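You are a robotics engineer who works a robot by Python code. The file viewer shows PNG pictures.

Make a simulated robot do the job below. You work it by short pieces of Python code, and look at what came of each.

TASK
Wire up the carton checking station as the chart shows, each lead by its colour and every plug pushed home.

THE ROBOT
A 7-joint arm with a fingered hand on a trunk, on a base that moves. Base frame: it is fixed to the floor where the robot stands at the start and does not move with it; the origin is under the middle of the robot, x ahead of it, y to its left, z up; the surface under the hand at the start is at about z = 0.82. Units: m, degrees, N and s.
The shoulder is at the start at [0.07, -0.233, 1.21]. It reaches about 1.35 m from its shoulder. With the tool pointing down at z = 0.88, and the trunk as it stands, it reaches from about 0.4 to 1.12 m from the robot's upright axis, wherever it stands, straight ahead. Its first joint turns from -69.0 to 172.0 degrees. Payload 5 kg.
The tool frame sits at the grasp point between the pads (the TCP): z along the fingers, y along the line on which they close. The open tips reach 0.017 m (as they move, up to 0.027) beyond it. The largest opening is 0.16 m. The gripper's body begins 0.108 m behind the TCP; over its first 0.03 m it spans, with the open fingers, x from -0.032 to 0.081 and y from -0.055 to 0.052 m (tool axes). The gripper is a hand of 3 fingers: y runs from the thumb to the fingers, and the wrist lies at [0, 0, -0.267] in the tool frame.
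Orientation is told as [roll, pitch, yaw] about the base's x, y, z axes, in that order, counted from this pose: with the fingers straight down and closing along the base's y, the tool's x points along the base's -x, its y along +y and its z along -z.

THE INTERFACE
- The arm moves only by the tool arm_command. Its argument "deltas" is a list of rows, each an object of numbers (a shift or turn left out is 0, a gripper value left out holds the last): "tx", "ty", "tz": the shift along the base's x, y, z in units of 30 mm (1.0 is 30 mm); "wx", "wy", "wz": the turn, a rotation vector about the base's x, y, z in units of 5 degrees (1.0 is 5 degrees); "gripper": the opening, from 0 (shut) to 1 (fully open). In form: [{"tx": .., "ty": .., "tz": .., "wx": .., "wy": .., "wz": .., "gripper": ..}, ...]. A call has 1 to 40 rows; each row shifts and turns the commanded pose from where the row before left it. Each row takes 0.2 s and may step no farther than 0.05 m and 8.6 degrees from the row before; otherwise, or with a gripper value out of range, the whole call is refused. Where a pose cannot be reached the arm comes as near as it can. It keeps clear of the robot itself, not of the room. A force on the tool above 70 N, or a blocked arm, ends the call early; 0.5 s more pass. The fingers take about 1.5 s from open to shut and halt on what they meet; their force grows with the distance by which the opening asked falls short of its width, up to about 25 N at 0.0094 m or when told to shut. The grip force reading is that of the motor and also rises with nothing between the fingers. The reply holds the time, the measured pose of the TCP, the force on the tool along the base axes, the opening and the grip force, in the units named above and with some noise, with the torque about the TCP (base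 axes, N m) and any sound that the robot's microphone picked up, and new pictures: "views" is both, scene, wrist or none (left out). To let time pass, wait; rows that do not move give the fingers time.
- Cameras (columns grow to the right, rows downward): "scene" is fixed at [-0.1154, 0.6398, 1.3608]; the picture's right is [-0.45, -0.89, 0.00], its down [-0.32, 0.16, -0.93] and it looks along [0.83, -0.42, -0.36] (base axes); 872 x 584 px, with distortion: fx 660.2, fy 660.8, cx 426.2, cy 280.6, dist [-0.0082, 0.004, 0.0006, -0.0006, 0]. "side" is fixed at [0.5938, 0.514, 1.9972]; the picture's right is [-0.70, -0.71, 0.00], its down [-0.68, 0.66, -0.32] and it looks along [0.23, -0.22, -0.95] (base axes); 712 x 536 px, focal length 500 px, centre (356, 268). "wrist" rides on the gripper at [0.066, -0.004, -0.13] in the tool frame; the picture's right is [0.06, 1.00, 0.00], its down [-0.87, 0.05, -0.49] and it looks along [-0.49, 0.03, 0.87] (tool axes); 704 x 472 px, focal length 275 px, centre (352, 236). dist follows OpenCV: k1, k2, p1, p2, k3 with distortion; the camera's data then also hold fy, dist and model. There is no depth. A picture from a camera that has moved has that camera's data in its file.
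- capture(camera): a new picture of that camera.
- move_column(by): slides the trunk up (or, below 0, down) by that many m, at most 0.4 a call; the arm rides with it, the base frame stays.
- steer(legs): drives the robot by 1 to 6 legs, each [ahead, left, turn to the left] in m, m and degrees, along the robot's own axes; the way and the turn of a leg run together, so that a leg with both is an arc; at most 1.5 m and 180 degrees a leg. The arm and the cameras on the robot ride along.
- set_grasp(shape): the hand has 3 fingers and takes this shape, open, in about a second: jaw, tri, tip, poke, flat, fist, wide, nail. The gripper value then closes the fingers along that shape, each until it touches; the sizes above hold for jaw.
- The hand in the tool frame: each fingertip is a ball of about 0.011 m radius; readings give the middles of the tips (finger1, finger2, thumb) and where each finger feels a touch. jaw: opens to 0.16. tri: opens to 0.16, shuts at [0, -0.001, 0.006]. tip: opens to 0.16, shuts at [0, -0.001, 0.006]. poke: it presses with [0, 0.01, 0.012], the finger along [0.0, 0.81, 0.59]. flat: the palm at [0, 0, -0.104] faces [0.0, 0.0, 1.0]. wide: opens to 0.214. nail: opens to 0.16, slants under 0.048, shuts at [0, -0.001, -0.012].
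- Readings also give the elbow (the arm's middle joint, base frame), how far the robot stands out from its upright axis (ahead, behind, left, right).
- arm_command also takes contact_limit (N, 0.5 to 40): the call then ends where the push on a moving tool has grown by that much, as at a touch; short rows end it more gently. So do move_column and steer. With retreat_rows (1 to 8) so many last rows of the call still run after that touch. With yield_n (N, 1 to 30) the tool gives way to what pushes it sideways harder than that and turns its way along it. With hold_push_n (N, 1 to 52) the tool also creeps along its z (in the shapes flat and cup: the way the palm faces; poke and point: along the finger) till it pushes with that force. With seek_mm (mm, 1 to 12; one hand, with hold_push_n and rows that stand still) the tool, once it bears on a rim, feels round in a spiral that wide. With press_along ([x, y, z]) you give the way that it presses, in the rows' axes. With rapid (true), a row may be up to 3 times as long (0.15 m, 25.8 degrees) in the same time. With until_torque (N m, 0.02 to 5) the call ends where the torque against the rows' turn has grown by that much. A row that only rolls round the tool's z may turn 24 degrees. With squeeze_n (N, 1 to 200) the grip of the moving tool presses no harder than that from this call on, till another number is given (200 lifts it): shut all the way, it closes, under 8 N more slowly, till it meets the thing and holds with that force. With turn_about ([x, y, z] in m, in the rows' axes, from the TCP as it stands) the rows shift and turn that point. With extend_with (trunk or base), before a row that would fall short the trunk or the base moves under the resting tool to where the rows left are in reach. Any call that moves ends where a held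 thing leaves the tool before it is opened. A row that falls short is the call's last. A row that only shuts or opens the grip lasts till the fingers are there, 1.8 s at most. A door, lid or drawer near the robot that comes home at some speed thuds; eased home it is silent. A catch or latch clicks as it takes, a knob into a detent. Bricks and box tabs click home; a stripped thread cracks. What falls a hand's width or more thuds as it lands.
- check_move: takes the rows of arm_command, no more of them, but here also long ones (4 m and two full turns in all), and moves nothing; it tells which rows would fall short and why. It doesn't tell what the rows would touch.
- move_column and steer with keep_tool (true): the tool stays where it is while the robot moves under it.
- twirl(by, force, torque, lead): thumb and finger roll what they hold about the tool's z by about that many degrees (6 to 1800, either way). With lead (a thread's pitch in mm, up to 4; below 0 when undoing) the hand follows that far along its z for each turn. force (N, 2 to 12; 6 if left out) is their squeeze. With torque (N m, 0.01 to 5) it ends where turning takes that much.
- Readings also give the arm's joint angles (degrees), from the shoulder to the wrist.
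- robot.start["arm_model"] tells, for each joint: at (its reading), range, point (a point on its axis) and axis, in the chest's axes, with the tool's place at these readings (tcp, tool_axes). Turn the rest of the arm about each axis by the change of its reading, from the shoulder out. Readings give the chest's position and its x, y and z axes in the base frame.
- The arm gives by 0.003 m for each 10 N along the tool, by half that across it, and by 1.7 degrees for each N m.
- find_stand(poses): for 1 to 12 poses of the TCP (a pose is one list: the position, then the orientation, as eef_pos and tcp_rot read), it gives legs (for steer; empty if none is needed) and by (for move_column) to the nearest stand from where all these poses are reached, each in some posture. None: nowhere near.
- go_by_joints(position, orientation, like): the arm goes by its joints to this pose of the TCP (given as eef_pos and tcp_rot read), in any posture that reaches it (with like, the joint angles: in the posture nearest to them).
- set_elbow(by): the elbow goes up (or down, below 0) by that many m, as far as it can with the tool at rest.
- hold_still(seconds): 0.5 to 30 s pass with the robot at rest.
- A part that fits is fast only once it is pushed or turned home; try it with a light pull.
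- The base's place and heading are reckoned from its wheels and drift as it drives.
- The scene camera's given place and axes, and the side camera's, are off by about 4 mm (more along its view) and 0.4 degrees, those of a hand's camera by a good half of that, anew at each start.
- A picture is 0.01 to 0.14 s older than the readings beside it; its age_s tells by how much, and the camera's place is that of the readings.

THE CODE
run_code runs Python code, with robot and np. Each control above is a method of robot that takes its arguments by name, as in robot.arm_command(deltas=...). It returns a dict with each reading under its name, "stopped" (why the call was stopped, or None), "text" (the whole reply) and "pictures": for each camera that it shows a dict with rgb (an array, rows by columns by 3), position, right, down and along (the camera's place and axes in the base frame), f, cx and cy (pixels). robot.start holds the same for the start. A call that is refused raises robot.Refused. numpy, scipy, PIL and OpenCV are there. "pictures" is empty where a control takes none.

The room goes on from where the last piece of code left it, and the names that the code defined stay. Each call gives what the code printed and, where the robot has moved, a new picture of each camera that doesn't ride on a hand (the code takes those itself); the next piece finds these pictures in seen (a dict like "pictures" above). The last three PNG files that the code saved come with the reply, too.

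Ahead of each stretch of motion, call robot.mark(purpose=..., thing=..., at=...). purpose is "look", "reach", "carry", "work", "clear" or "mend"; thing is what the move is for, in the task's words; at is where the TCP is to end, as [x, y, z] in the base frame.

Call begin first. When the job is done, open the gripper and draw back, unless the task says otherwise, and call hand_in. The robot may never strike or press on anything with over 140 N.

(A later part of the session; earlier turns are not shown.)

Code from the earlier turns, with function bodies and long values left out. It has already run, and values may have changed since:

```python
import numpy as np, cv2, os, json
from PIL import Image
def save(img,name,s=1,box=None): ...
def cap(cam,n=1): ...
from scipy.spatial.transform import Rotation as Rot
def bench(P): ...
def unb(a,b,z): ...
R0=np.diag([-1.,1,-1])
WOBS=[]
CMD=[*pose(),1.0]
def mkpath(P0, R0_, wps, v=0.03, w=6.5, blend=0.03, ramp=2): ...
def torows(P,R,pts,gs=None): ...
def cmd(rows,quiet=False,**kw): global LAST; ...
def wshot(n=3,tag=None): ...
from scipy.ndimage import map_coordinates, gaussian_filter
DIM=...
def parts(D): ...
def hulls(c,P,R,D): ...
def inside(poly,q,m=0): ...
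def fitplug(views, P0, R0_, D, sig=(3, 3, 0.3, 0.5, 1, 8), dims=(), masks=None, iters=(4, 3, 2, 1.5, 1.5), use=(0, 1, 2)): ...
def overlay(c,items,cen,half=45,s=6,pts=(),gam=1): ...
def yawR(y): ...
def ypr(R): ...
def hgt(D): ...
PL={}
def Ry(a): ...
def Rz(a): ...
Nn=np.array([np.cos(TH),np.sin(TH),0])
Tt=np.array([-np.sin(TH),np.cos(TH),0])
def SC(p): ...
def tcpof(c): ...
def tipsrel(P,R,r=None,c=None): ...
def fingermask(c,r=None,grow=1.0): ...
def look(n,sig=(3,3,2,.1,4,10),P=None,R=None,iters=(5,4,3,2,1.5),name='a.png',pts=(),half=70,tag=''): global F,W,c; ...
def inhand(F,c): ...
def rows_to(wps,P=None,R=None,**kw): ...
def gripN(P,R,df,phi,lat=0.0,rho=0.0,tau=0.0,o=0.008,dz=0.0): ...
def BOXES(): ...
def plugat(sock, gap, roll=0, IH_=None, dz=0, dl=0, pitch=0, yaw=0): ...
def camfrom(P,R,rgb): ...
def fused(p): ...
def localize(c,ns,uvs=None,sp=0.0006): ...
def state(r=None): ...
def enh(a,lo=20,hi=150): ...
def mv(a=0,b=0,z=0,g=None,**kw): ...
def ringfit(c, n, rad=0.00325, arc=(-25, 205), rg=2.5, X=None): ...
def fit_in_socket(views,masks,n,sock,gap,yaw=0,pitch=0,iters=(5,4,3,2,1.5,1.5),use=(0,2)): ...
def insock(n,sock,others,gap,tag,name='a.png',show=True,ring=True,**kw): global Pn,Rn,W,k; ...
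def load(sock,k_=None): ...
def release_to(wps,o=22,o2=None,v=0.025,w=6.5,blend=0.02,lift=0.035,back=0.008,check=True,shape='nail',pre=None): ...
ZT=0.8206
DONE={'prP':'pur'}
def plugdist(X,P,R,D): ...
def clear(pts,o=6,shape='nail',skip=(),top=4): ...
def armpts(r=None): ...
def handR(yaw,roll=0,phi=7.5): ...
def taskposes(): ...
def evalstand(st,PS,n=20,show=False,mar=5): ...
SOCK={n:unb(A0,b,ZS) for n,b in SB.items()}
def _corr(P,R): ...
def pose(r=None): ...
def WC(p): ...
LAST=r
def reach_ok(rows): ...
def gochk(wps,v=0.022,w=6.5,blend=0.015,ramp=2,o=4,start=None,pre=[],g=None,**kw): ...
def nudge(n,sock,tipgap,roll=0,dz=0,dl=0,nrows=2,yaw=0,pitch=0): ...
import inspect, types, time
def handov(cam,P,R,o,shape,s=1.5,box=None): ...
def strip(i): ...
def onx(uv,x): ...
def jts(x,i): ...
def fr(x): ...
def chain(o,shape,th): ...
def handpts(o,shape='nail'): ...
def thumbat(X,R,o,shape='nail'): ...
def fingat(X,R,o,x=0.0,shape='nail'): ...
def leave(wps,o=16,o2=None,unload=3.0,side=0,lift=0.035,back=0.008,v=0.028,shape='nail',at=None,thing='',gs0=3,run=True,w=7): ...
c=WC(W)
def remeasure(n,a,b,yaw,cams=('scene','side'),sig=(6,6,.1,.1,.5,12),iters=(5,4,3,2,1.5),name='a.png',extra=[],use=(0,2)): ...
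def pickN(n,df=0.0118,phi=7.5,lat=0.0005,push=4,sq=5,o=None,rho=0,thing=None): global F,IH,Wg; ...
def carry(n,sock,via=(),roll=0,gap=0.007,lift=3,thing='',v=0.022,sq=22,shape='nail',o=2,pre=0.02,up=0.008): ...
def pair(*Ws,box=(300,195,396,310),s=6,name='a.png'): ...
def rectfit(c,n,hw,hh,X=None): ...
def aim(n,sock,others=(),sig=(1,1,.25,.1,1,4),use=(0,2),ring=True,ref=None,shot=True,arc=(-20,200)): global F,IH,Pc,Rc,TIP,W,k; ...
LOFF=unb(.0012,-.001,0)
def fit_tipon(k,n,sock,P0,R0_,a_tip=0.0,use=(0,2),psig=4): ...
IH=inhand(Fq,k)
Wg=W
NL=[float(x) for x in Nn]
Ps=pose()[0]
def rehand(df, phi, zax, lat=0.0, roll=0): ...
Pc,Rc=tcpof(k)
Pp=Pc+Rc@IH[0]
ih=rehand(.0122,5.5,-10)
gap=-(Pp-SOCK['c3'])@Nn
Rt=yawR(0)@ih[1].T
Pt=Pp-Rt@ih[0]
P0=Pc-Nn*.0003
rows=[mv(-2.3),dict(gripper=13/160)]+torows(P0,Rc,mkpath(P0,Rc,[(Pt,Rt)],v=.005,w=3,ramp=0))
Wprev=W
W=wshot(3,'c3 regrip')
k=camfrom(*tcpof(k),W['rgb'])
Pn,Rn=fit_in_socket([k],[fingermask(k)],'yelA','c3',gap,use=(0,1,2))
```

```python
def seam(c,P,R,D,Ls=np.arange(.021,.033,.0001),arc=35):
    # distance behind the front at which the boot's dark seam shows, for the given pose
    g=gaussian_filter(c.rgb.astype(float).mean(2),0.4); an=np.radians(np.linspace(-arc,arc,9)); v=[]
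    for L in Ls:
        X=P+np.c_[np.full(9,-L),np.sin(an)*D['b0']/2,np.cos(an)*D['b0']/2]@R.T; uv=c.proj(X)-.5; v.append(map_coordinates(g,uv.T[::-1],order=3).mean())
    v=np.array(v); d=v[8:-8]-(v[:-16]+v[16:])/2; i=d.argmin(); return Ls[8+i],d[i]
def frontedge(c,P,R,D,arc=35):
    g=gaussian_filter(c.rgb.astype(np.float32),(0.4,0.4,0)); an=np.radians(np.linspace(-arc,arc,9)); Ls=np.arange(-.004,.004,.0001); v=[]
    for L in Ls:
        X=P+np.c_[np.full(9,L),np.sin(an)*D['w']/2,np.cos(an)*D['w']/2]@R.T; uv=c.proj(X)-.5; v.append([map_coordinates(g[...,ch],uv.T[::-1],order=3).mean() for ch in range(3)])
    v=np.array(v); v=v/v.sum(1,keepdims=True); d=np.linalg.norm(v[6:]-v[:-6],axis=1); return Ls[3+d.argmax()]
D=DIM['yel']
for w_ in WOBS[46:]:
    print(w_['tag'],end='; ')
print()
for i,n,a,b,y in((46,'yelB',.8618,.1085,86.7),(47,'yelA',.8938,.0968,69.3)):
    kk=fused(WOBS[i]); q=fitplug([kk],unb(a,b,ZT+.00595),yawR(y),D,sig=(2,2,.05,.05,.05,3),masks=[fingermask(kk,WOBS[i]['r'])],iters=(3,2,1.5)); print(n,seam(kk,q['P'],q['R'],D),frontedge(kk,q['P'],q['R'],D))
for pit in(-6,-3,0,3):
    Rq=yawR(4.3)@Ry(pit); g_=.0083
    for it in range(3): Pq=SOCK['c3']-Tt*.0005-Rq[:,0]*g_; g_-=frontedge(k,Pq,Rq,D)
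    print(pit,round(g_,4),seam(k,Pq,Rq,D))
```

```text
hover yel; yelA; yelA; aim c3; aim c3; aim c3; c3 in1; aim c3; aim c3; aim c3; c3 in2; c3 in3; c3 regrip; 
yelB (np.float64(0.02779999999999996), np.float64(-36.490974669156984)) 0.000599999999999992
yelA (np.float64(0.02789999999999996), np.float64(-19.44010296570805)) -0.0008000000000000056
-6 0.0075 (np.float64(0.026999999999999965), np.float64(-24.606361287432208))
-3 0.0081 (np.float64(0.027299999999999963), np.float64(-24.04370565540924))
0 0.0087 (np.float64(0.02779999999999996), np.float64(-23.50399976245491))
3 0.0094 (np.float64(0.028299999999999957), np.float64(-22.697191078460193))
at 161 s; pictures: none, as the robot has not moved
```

```python
Wprev=W
r=cmd([mv(-2.6,0.2,-1.2),mv(-2.6,0.2,-1.2),dict(gripper=0),{},mv(z=0.7),mv(z=0.7)],squeeze_n=20); state(); print(r['fingertips'])
W=wshot(3,'c3 regrip2'); k=fused(W); k=camfrom(*tcpof(k),W['rgb']); k.p=k.p+LOFF
Pn,Rn=fit_in_socket([k],[fingermask(k)],'yelA','c3',.0085,use=(0,2)); print(tipsrel(Pn,Rn,LAST,k).tolist()); load('c3',k)
Pc,Rc=tcpof(k); print('touch rel socket',((np.array(LAST['touch'])@Rc.T+Pc-SOCK['c3'])@yawR(0)*1000).round(1).tolist())
Image.fromarray(np.hstack([enh(overlay(k,[],Pn-Rn[:,0]*.012,48,6)),overlay(k,[(Pn,Rn,DIM['yel'])],Pn-Rn[:,0]*.012,48,6,pts=[SOCK['c3']],gam=.8)])).save('a.png')
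```

```text
t 163.4 pos [0.8638, 0.3572, 0.8406] rot [-0.1, 0.9, 22.3] F [-1.5, -0.4, 0.0] open 0.0024 grip 14.1 stop None
   err mm [4.4 1.2 0.2] deg [-0.3  0.1 -0.3] q [110.3, 43.5, -122.5, 95.1, -71.2, 13.2, 53.4] elb [ 0.64 -0.21  1.33]
   F bench [-1.6  0.1  0. ] mean None touch [[0.009, 0.0023, -0.0104], [-0.0153, 0.0041, -0.0112], [-0.0019, -0.0068, -0.0107]] | []
[[0.0154, 0.0077, -0.0113], [-0.014, 0.0127, -0.0108], [0.0007, -0.0146, -0.014]]
gap 7.6(0.9) mm yaw 0.3(0.5) pitch(nose down+) -0.1(4.5) off -0.31 0.01 [59]
[[-45.7, 7.0, 0.9], [-16.8, 14.1, -0.1], [-29.4, -14.2, 3.4]]
   load F [-1.6  0.1  0. ] M about socket [-0.034  0.007 -0.003]
touch rel socket [[-46.5, 1.5, -0.1], [-22.4, 5.2, 0.3], [-35.0, -6.7, 0.0]]
at 163 s; pictures: scene, side, a.png
```

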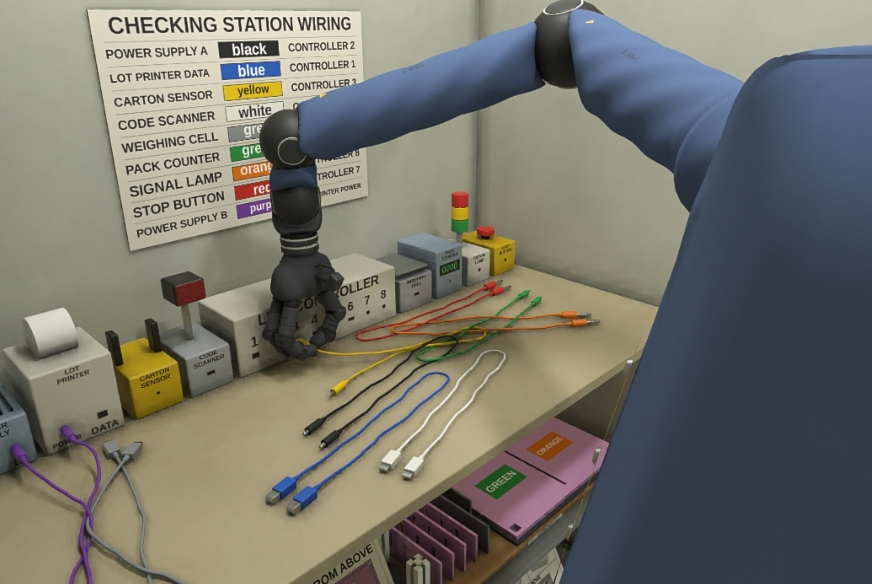

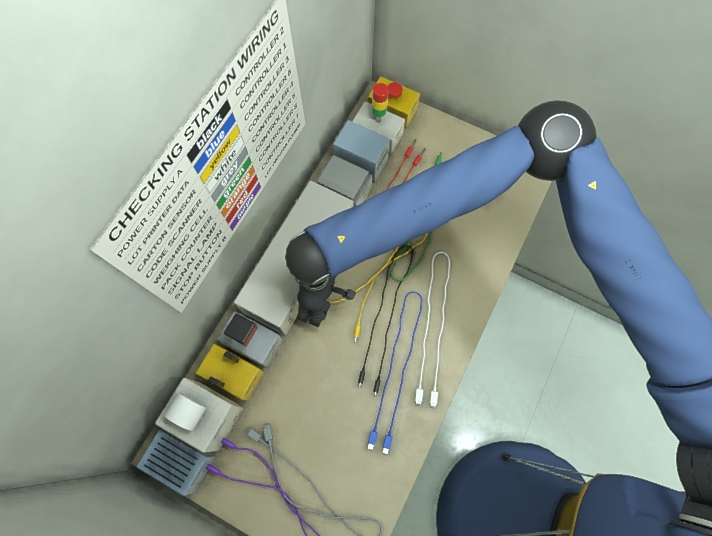

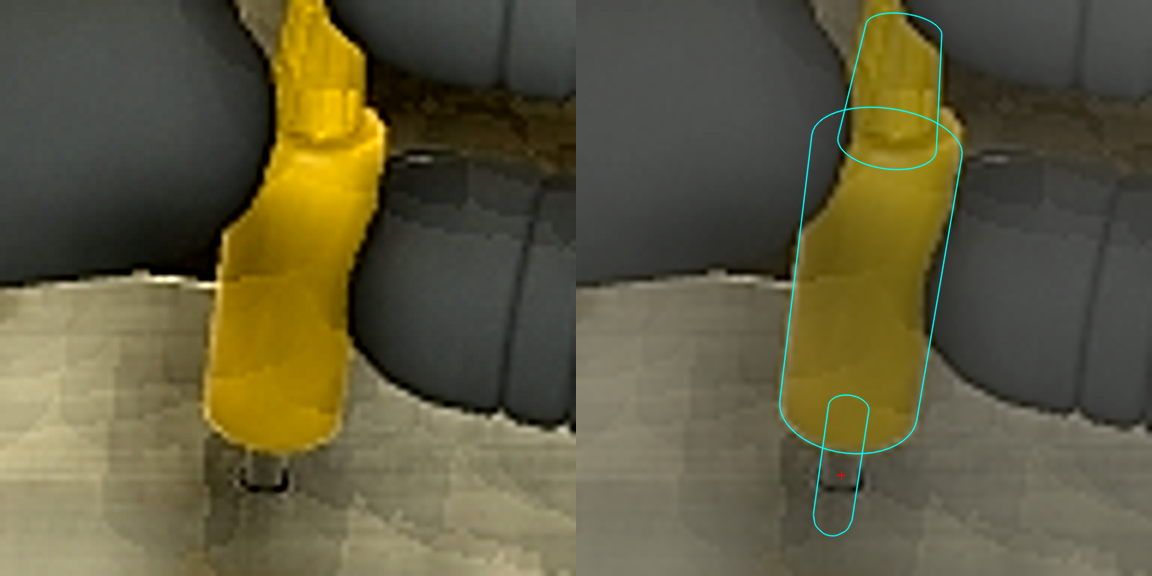

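```python
Ps=pose()[0]; CMD[0],CMD[1]=pose(); Wprev=W
r=cmd([mv(1.5),mv(1.5),mv(1.5),{},{},{}],hold_push_n=17,press_along=NL); state()
print('moved',(bench(pose()[0]-Ps)*1000).round(1),r['fingertips'])
W=wshot(3,'c3 home'); pair(Wprev,W)
```

```text
t 164.7 pos [0.8707, 0.3571, 0.8409] rot [-0.2, 0.8, 22.3] F [-9.7, -1.8, 0.6] open 0.002 grip 20.2 stop None
   err mm [ 2.  -2.2  0.3] deg [-0.1 -0.1  0. ] q [110.0, 43.0, -122.5, 93.8, -71.2, 13.5, 52.6] elb [ 0.65 -0.21  1.33]
   F bench [-9.8  1.3  0.6] mean [-9.57, -2.06, 0.45] touch [[0.0083, 0.0032, -0.0109], [-0.015, 0.0052, -0.0109], [-0.0003, -0.0062, -0.0104]] | ['heard: snap']
moved [ 6.5 -2.2  0.3] [[0.0154, 0.0077, -0.0113], [-0.014, 0.0127, -0.0108], [0.0007, -0.0146, -0.014]]
at 165 s; pictures: scene, side, a.png
```

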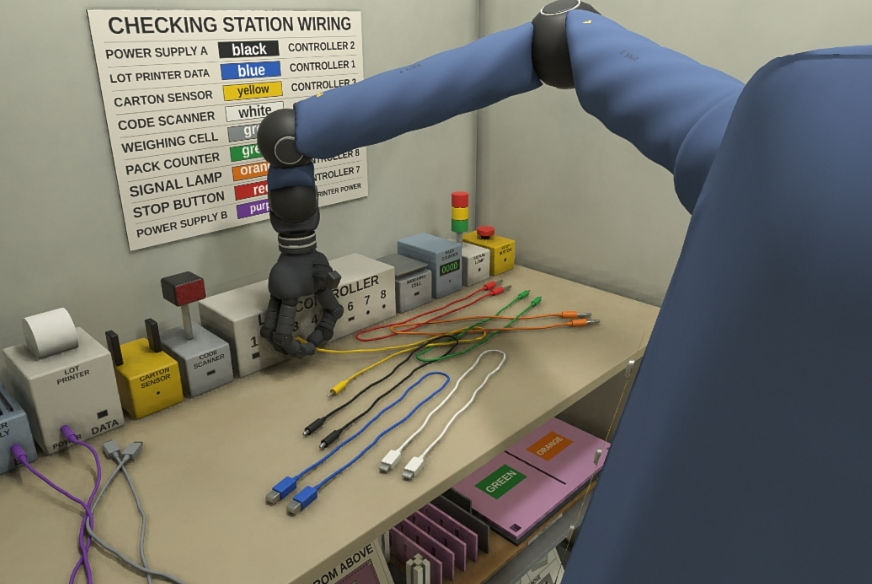

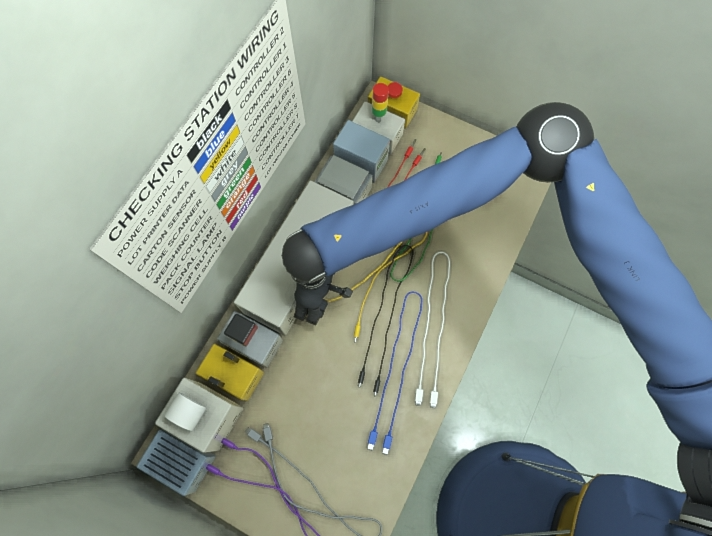

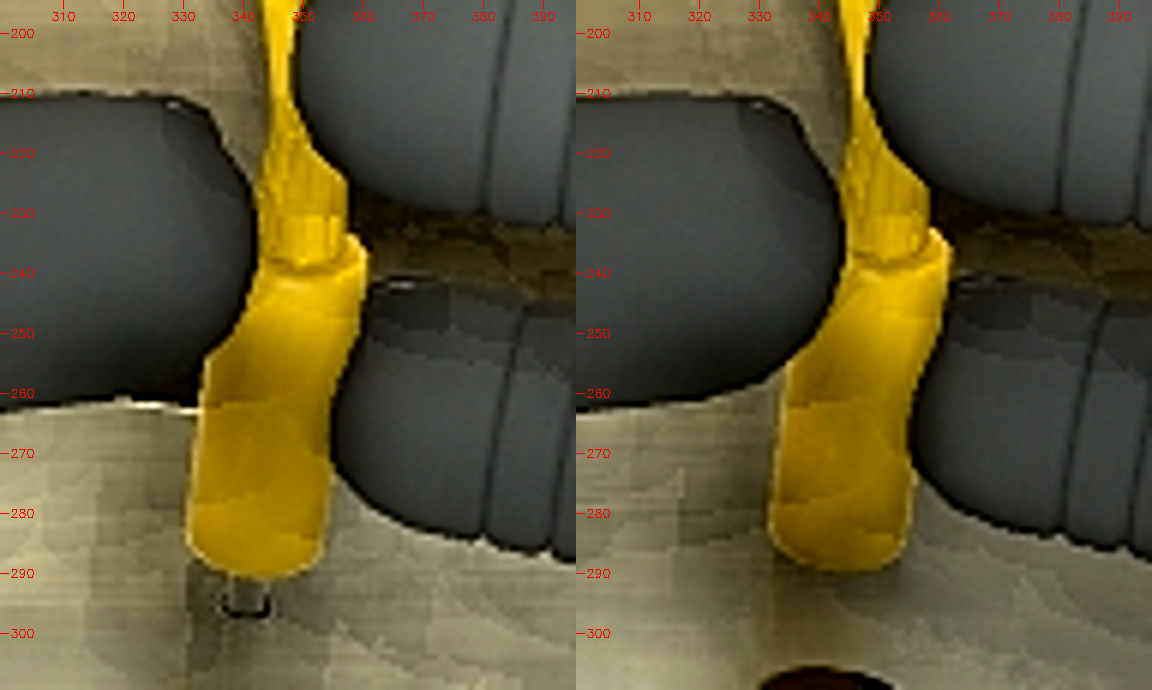

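```python
DONE['c3']='yel'
def leave(wps,o=16,o2=None,side=0,lift=0.035,back=0.008,v=0.028,shape='nail',thing='',gs0=3,run=True,w=7):
    P,R=pose(); CMD[0],CMD[1]=P,R; unload=-0.26*min(0,bench(np.array(LAST['wrist_force'],float))[0])
    P1=P+Tt*side/1000
    pts=mkpath(P1,R,[(P1+[0,0,lift]-back*Nn,R)]+wps,v=v,w=w,blend=0.02); n=len(pts); gs=[None]*n
    if o2 is not None:
        for i in range(gs0,n): gs[i]=(o+(o2-o)*min(1,(i-gs0+1)/max(1,n-gs0-3)))/160
    worst={}
    for i,p_ in enumerate(pts[2:],2):
        for k_,v_ in clear([p_],o=(gs[i] or o/160)*160,shape=shape).items():
            if k_ not in worst or v_[0]<worst[k_][0]: worst[k_]=v_+(i,)
    print(n,'rows',dict(sorted(worst.items(),key=lambda kv:kv[1][0])[:5]))
    r0=([mv(-unload,0,0)] if unload>.5 else [])+([mv(0,side,0,g=o)] if side else [dict(gripper=o/160)])
    rows=torows(P1,R,pts,gs)
    if not reach_ok(r0+rows): raise RuntimeError('reach')
    if not run: return
    robot.mark(purpose='clear',thing='the plug just pushed home',at=pts[2][0].tolist())
    cmd(r0,quiet=True); state()
    robot.mark(purpose='reach',thing=thing,at=wps[-1][0].tolist())
    return cmd(rows)
def hover(n,df=.0105,phi=6.5,up=.018):
    Pg,Rg=gripN(*PL[n],df,phi,lat=.0005); return Pg+[0,0,up],Rg
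Fq=remeasure('yelB',.821,.103,108,cams=('scene','side'),name=None)
Ph,Rh=hover('yelB'); print(clear([(Ph-[0,0,.018],Rh)],o=19,skip=('yelB','table')))
r=leave([(unb(.885,.08,.885),handR(25)),(Ph+[0,0,.022],Rh),(Ph,Rh)],o=16,o2=20,thing='second yellow plug')
F=look('yelB',sig=(3,3,.3,.1,.5,8)); save(W['rgb'],'w.png',1.5)
sc=SC(cap('scene',4)); X=SOCK['c3']-Nn*.015
Image.fromarray(np.hstack([overlay(sc,[],X,25,10),overlay(sc,[(SOCK['c3'],yawR(0),DIM['yel'])],X,25,10)])).save('b.png')
```

```text
yelB [0.8243 0.1054 0.8266] [101.9   0.    0. ] [32, 24] 0.58
{'@c3': (37.6, 'th.2.00'), 'ctl': (62.3, 'th.2.00'), 'blaA': (73.6, 'f2.0.17'), 'blaB': (89.5, 'f2.1.00')}
19 rows {'yelB': (14.3, 'f2.0.00', 18), 'table': (16.9, 'f2.0.00', 18), 'ctl': (23.8, 'th.1.83', 2), '@c3': (28.0, 'f2.0.00', 2), 'scan': (68.4, 'f2.1.83', 2)}
   F bench [0.1 0.6 0.2] mean None touch None | []
t 170.1 pos [0.7673, 0.3313, 0.8344] rot [0.3, 0.0, 126.1] F [-0.2, 0.2, -0.3] open 0.0189 grip 0.1 stop None
   err mm [ 3.2  1.7 -1.8] deg [-0.2  0.2 -0.1] q [115.0, 47.8, -127.0, 111.1, -67.8, 9.1, -40.2] elb [ 0.61 -0.25  1.36]
yelB [0.825  0.1067 0.8266] ypr [104.1   0.    0. ] med 0.48 [110] sd [0.3  0.1  0.29 0.1  0.48 0.36]
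[[-39.3, 19.7, 20.3], [-10.7, 20.0, 22.2], [-22.2, -20.9, 22.9]]
at 170 s; pictures: scene, side, a.png, w.png, b.png
```

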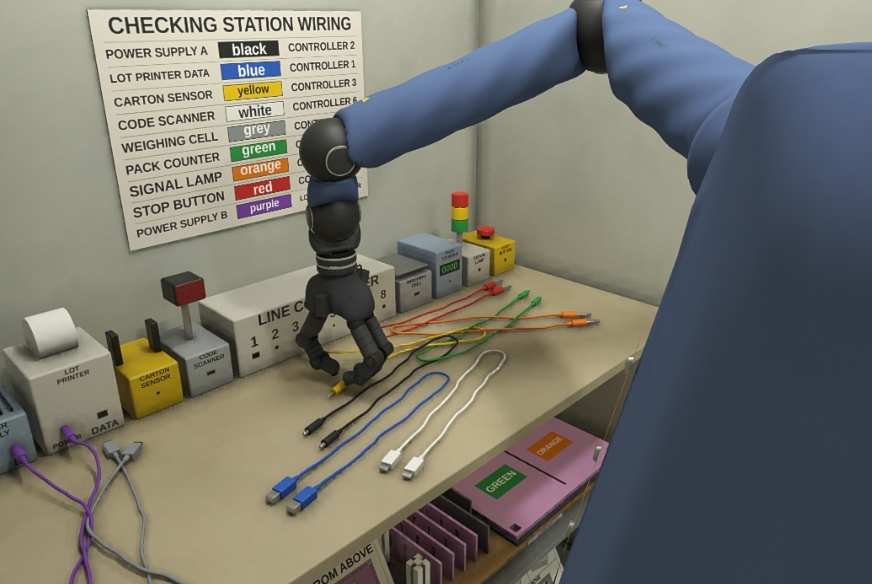

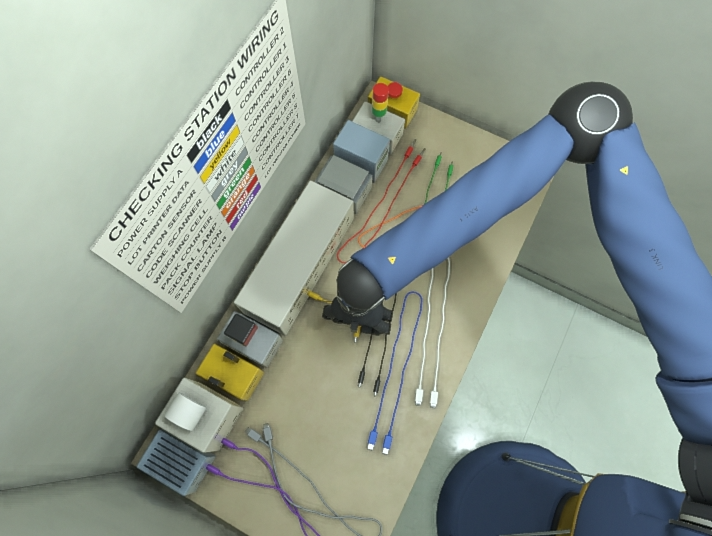

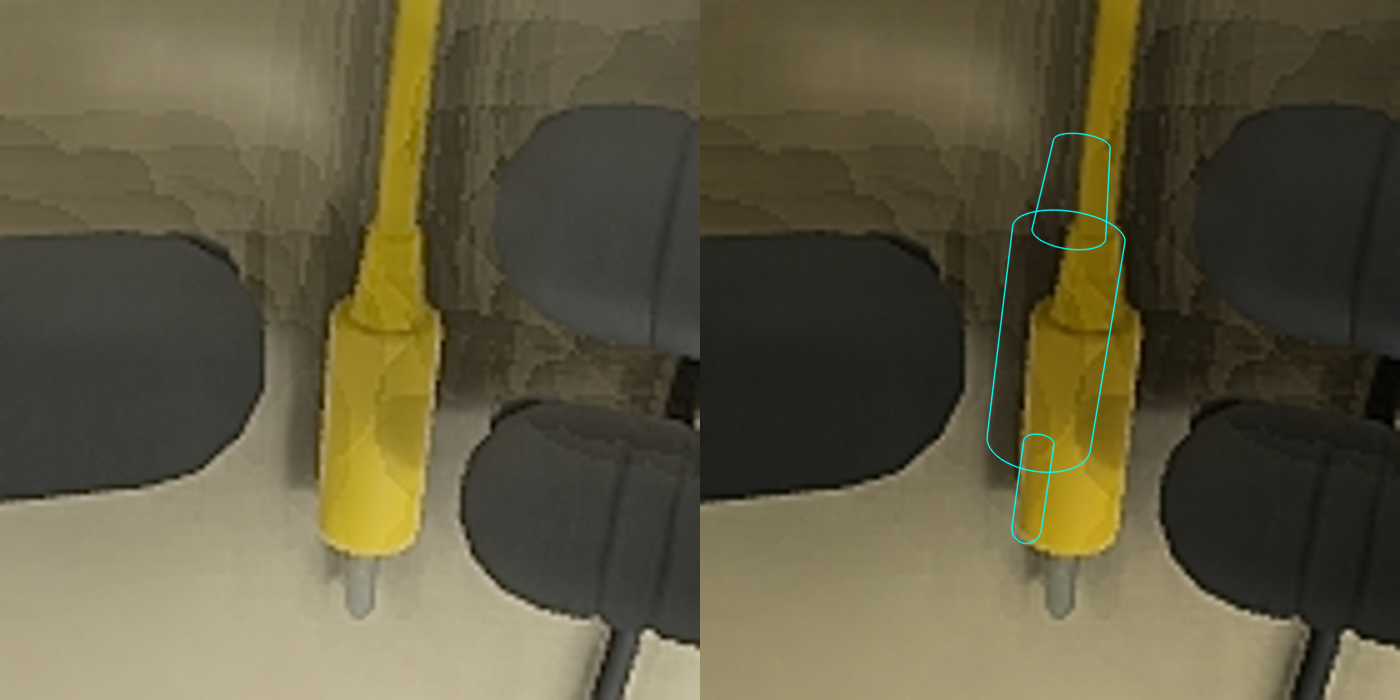

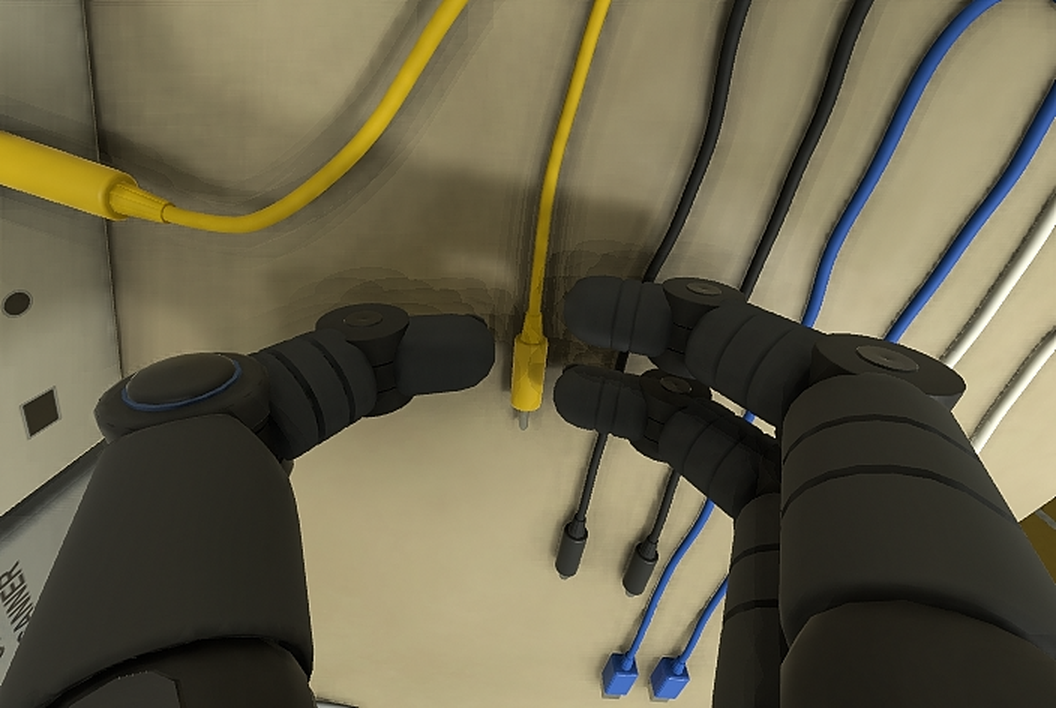

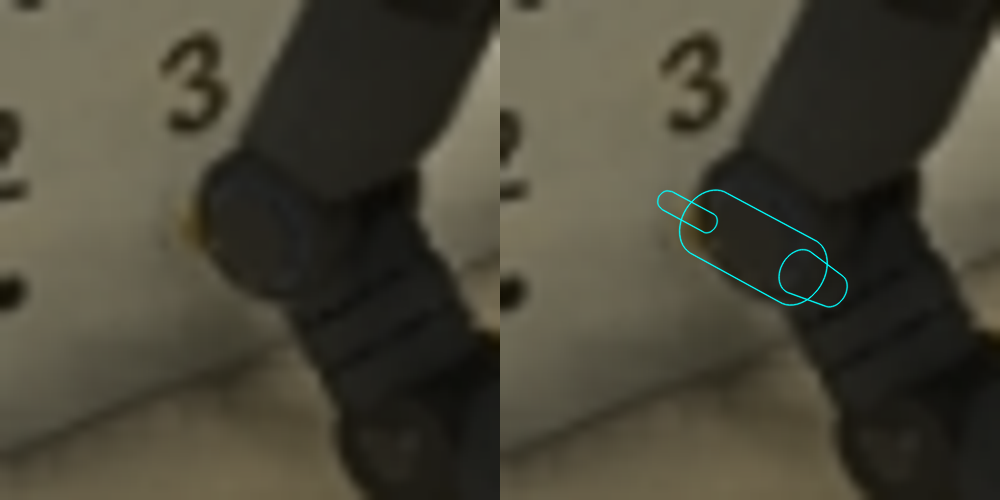

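```python
def coarse(views,masks,P,R,D,rx=18,ry=12,ryaw=15,st=1.0,sy=3):
    X,Y,A=np.meshgrid(np.arange(-rx,rx+.1,st),np.arange(-ry,ry+.1,st),np.arange(-ryaw,ryaw+.1,sy),indexing='ij'); X,Y,A=X.ravel()/1000,Y.ravel()/1000,np.radians(A.ravel())
    tot=np.zeros(len(X)); cen=np.array([-D['L']/2,0,0])
    for c_,m in zip(views,masks):
        img=gaussian_filter(c_.rgb.astype(np.float32),(.7,.7,0)); lg=np.log(img+8); ft=np.dstack([lg.mean(2)*.6,(lg[...,0]-lg[...,2])*1.5,(lg[...,1]-(lg[...,0]+lg[...,2])/2)*2])
        H=hulls(c_,P,R,D); pts=parts(D); S3=[];N2=[];wt=[]
        for kk in(0,2):
            idx,uv=H[kk]; nx=np.roll(idx,-1); cn=uv[idx].mean(0)
            for i,j in zip(idx,nx):
                ln=np.linalg.norm(uv[j]-uv[i]); 
                if ln<1e-6: continue
                ns=max(1,int(round(ln/3)))
                for f in (np.arange(ns)+.5)/ns:
                    q=uv[i]+f*(uv[j]-uv[i]); n_=np.array([uv[j,1]-uv[i,1],uv[i,0]-uv[j,0]])/ln; n_*=np.sign((q-cn)@n_)
                    if inside(H[2-kk][1][H[2-kk][0]],q[None],0.8)[0]: continue
                    S3.append(pts[kk][i]+f*(pts[kk][j]-pts[kk][i])); N2.append(n_); wt.append(ln/ns)
        S3=np.array(S3)-cen; N2=np.array(N2); wt=np.array(wt)
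        ca,sa=np.cos(A)[:,None],np.sin(A)[:,None]
        Q=np.stack([ca*S3[:,0]-sa*S3[:,1]+X[:,None],sa*S3[:,0]+ca*S3[:,1]+Y[:,None],np.broadcast_to(S3[:,2],(len(A),len(S3)))],-1)+cen
        uv=c_.proj(Q.reshape(-1,3)@R.T+P).reshape(len(A),-1,2)
        def smp(u): return ft[np.clip(u[...,1].astype(int),0,ft.shape[0]-1),np.clip(u[...,0].astype(int),0,ft.shape[1]-1)]
        d=smp(uv-1.6*N2)-smp(uv+1.6*N2); w_=np.broadcast_to(wt,uv.shape[:2]).copy()
        if m is not None: w_*=~m[np.clip(uv[...,1].astype(int),0,m.shape[0]-1),np.clip(uv[...,0].astype(int),0,m.shape[1]-1)]
        nd=np.linalg.norm(d,axis=2,keepdims=True); d=d/np.maximum(nd,.35)
        tot+=np.linalg.norm((d*w_[...,None]).sum(1),axis=1)
    i=tot.argmax(); Rn_=R@Rz(np.degrees(A[i])); return P+R@(cen+[X[i],Y[i],0])-Rn_@cen,Rn_
def find(n,shot=True,name='a.png',half=70,**kw):
    global W,c,F
    if shot: W=wshot(2,n)
    c=fused(W); D=DIM[n[:3]]; m=fingermask(c); P,R=PL[n]; P=np.r_[P[:2],ZT+hgt(D)/2]; R=yawR(ypr(R)[0])
    P,R=coarse([c],[m],P,R,D,**kw); F=fitplug([c],P,R,D,sig=(2,2,.2,.1,.3,4),masks=[m],iters=(3,2,1.5,1.5)); PL[n]=(F['P'],F['R'])
    print(n,bench(F['P']).round(4),'ypr',ypr(F['R']).round(1),'med',round(F['med'],2),F['n'],'tips',tipsrel(F['P'],F['R'],c=c).tolist())
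    if name: s=350//half; Image.fromarray(np.hstack([overlay(c,[],F['P']-F['R'][:,0]*.012,half,s,gam=.7),overlay(c,[(F['P'],F['R'],F['D'])],F['P']-F['R'][:,0]*.012,half,s)])).save(name)
    return F
DIM['yel']['L']=.027
t0=time.time(); F=find('yelB',shot=False); print(time.time()-t0)
Fy=F
for n in('blaA','blaB'): find(n,shot=False,name=n+'.png',half=50)
F=Fy
```

```text
yelB [0.818  0.1155 0.8266] ypr [107.1   0.   -0. ] med 0.21 [129] tips [[-48.6, 17.7, 19.2], [-20.1, 16.4, 21.1], [-33.7, -23.9, 21.8]]
0.9119515419006348
blaA [0.76   0.2051 0.8265] ypr [104.2   0.   -0. ] med 0.11 [75] tips [[-150.5, -19.2, 19.3], [-122.0, -19.0, 21.2], [-133.6, -59.9, 21.9]]
blaB [0.7198 0.2067 0.8265] ypr [104.2   0.    0. ] med 0.18 [75] tips [[-161.9, -57.6, 19.3], [-133.4, -57.4, 21.2], [-145.0, -98.4, 21.9]]
at 170 s; pictures: a.png, blaA.png, blaB.png
```

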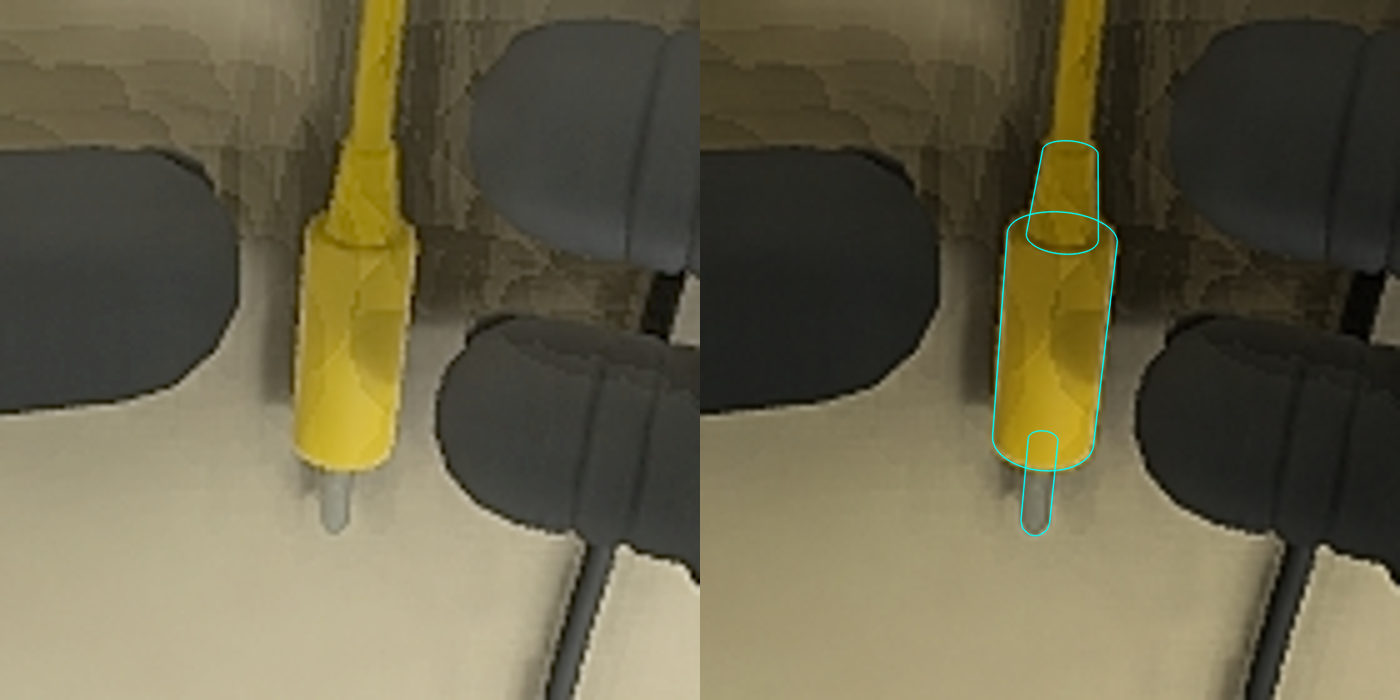

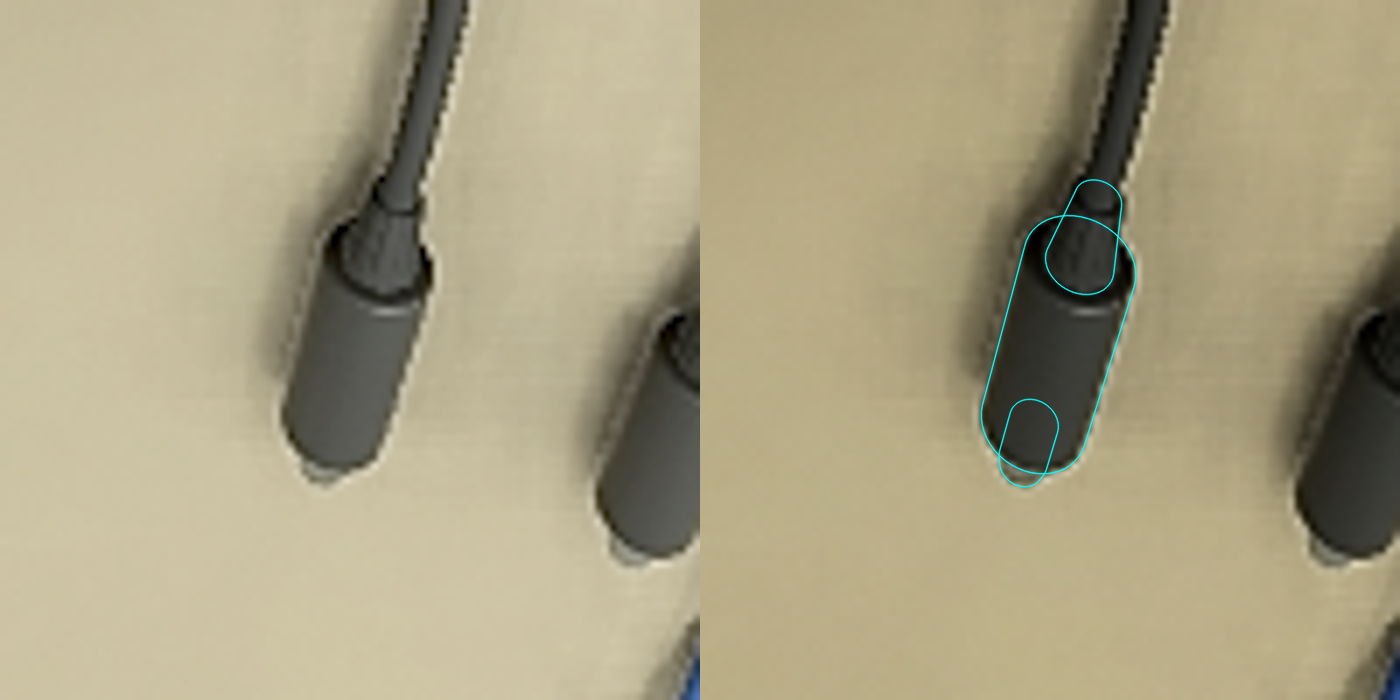

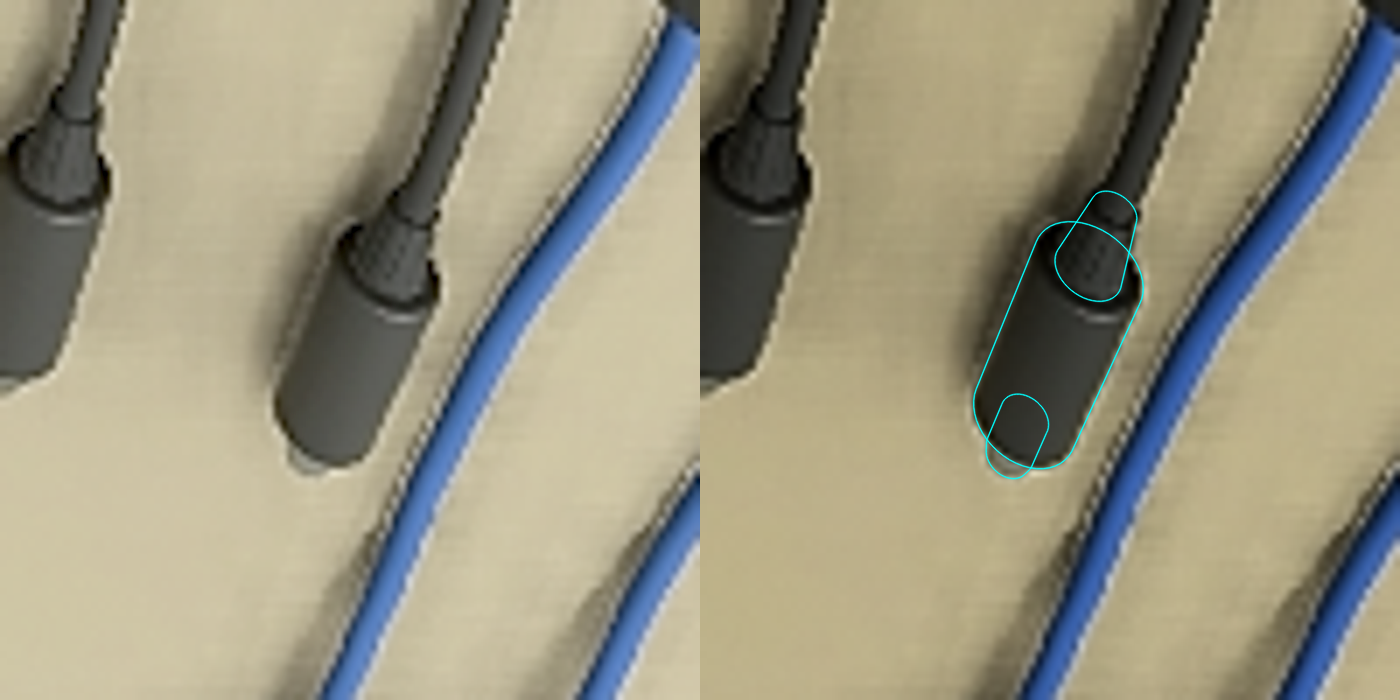

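```python
def pickN(n,df=0.0105,phi=6.5,lat=0.0005,push=4,sq=5,o=None,rho=0,thing=None):
    global IH,F,Wg
    P,R=tcpof(fused(W)); CMD[0],CMD[1]=P,R
    Pg,Rg=gripN(*PL[n],df,phi,lat=lat,rho=rho)
    robot.mark(purpose='reach',thing=thing or n,at=Pg.tolist())
    rows=rows_to([(Pg+[0,0,0.011],Rg),(Pg+[0,0,0.001],Rg)],P,R,v=0.007,w=3,ramp=1,blend=0.004)
    if o: rows[0]['gripper']=o/160
    r=cmd(rows,quiet=True)
    r=cmd([{},{}],hold_push_n=push,quiet=True); print('down',r['eef_pos'],r['wrist_force'],r.get('touch'))
    r=cmd([dict(gripper=0),{},{}],hold_push_n=push,squeeze_n=sq); state()
    ingrip(n)
def ingrip(n):
    global IH,F,Wg,W,c
    W=wshot(3,'grip '+n); c=fused(W); m=fingermask(c); D=DIM[n[:3]]
    P,R=coarse([c],[m],*PL[n],D,rx=5,ry=6,ryaw=10,st=.5,sy=2)
    F=fitplug([c],P,R,D,sig=(1,1,.2,.1,.3,3),masks=[m],iters=(2,1.5,1.5)); IH=inhand(F,c); Wg=W
    print(n,'ypr',ypr(F['R']).round(1),'med',round(F['med'],2),F['n'],'tips',tipsrel(F['P'],F['R'],c=c).tolist())
    print('in hand',(IH[0]*1000).round(1),Rot.from_matrix(R0@IH[1]).as_euler('ZYX',degrees=True).round(1))
    Image.fromarray(np.hstack([overlay(c,[],F['P']-F['R'][:,0]*.012,55,6,gam=.7),overlay(c,[(F['P'],F['R'],F['D'])],F['P']-F['R'][:,0]*.012,55,6)])).save('b.png')
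pickN('yelB',df=.0115,phi=5.5,lat=-.0012,thing='second yellow plug')
```

```text
down [0.7628, 0.3383, 0.8182] [0.1, -0.7, 2.9] [[0.0146, 0.0184, -0.0017], [-0.0151, 0.0198, -0.0019], [-0.0004, -0.0206, -0.0024]]
t 173.1 pos [0.7616, 0.3383, 0.819] rot [0.0, 0.0, 130.6] F [-1.3, -1.3, 5.3] open 0.0058 grip 5.6 stop None
   err mm [-0.3  0.2 -0.2] deg [0.  0.  0.1] q [113.5, 47.2, -127.1, 111.3, -66.6, 7.5, -43.9] elb [ 0.61 -0.24  1.34]
   F bench [-1.6 -0.8  5.3] mean [-0.86, -0.18, 4.31] touch [[0.0145, 0.01, -0.0016], [-0.0145, 0.0103, -0.0035], [0.0001, -0.0103, -0.0086]] | []
yelB ypr [1.095e+02 1.000e-01 0.000e+00] med 0.19 [92] tips [[-40.7, 10.3, 3.8], [-11.0, 15.1, 4.2], [-24.7, -16.6, 5.5]]
in hand [-25.7  -2.4  -7.8] [-3.4  0.  -0. ]
at 173 s; pictures: scene, side, b.png
```

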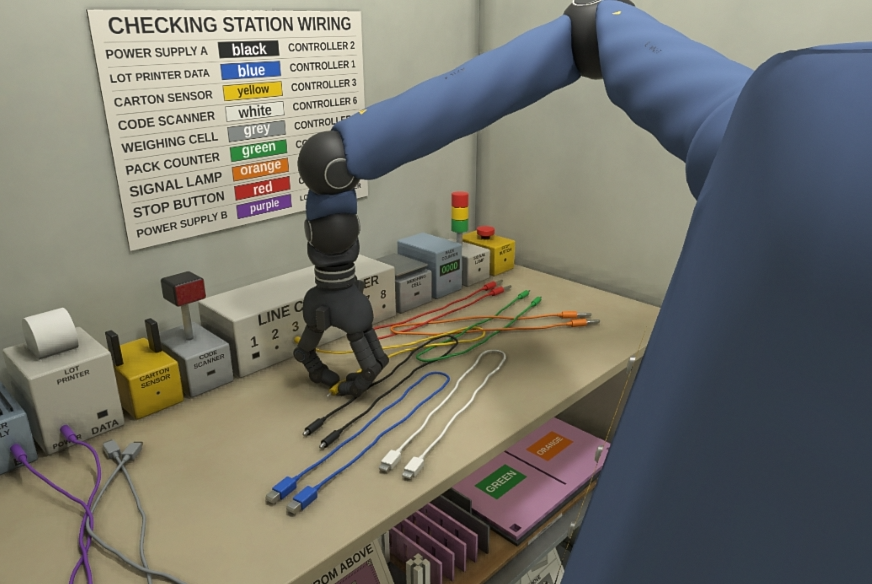

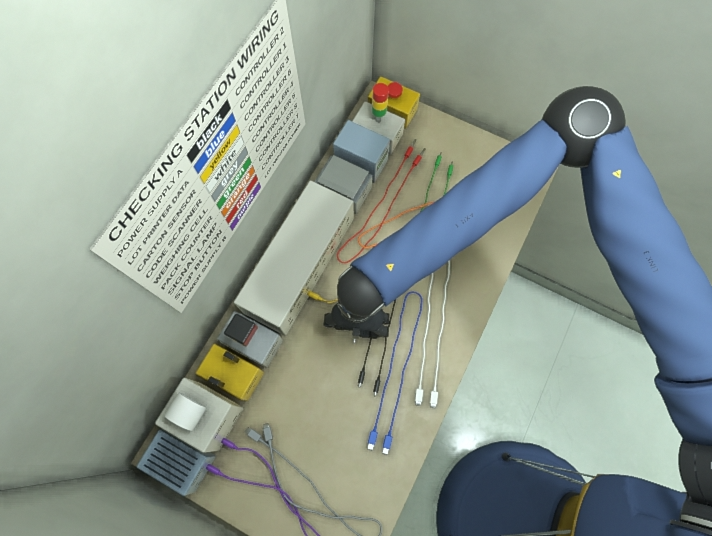

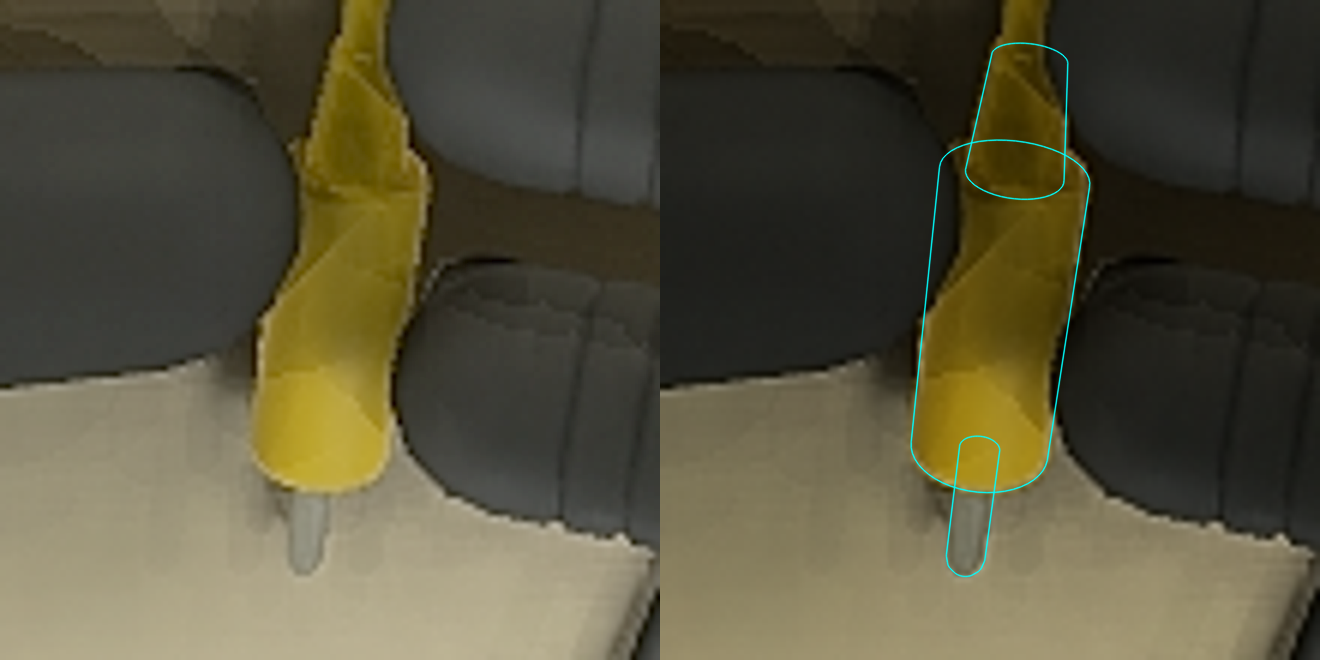

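```python
carry('yelB','carton',via=[(unb(.835,.15,.865),handR(90)),(unb(.87,.29,.865),handR(25))],thing='yellow plug to CARTON SENSOR',sq=6,gap=.006)
aim('yelB','carton',sig=(.7,1,.7,.1,1.5,4),use=(0,2))
```

```text
21 rows {'pr': (20.7, 'f2.2.50'), 'carton': (21.0, 'f2.0.00'), 'greA': (22.7, 'f1.1.00'), 'scan': (28.6, 'th.2.00')} end {'pr': (20.7, 'f2.2.50'), 'carton': (21.0, 'f2.0.00'), 'greA': (22.7, 'f1.1.00'), 'table': (24.2, 'f1.0.00')} home {'pr': (0.9, 'f2.2.33'), 'carton': (1.0, 'f2.0.00'), 'scan': (8.7, 'th.1.83'), 'greA': (22.9, 'f1.1.00')}
lift 0.0046 5.0 [[0.0121, 0.0029, -0.0077], [-0.0144, 0.0038, -0.0094], [-0.0018, -0.0055, -0.0095]]
t 178.7 pos [0.7841, 0.5881, 0.842] rot [-0.1, 0.3, 21.5] F [0.6, 0.6, -0.2] open 0.004 grip 5.5 stop None
   err mm [ 1.6  0.1 -1.7] deg [-0.2  0.3  0.3] q [104.7, 24.6, -114.2, 90.1, -72.2, 13.2, 69.6] elb [ 0.72 -0.04  1.32]
   F bench [ 0.8  0.4 -0.2] mean None touch [[0.012, 0.0028, -0.0074], [-0.0149, 0.004, -0.0086], [-0.0011, -0.0048, -0.0101]] | []
[[0.0148, 0.0109, -0.0114], [-0.0156, 0.0133, -0.012], [-0.0001, -0.0148, -0.0132]]
loc shift [-0.23  0.36 -0.19] [-0.01  0.01  0.02] {'carton': [-0.0, 0.0]}
in hand [-25.4  -1.9  -7.8] [-4.6 -0.1 -0. ] [0.41 0.1  0.51 0.1  1.42 0.33] tips [[-41.1, 9.5, 3.7], [-11.0, 14.3, 4.3], [-24.2, -14.9, 5.5]]
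tip rel socket [-3.7  0.1 -1.7] ypr [-0.9  0.1 -0.2]
at 179 s; pictures: scene, side, a.png
```

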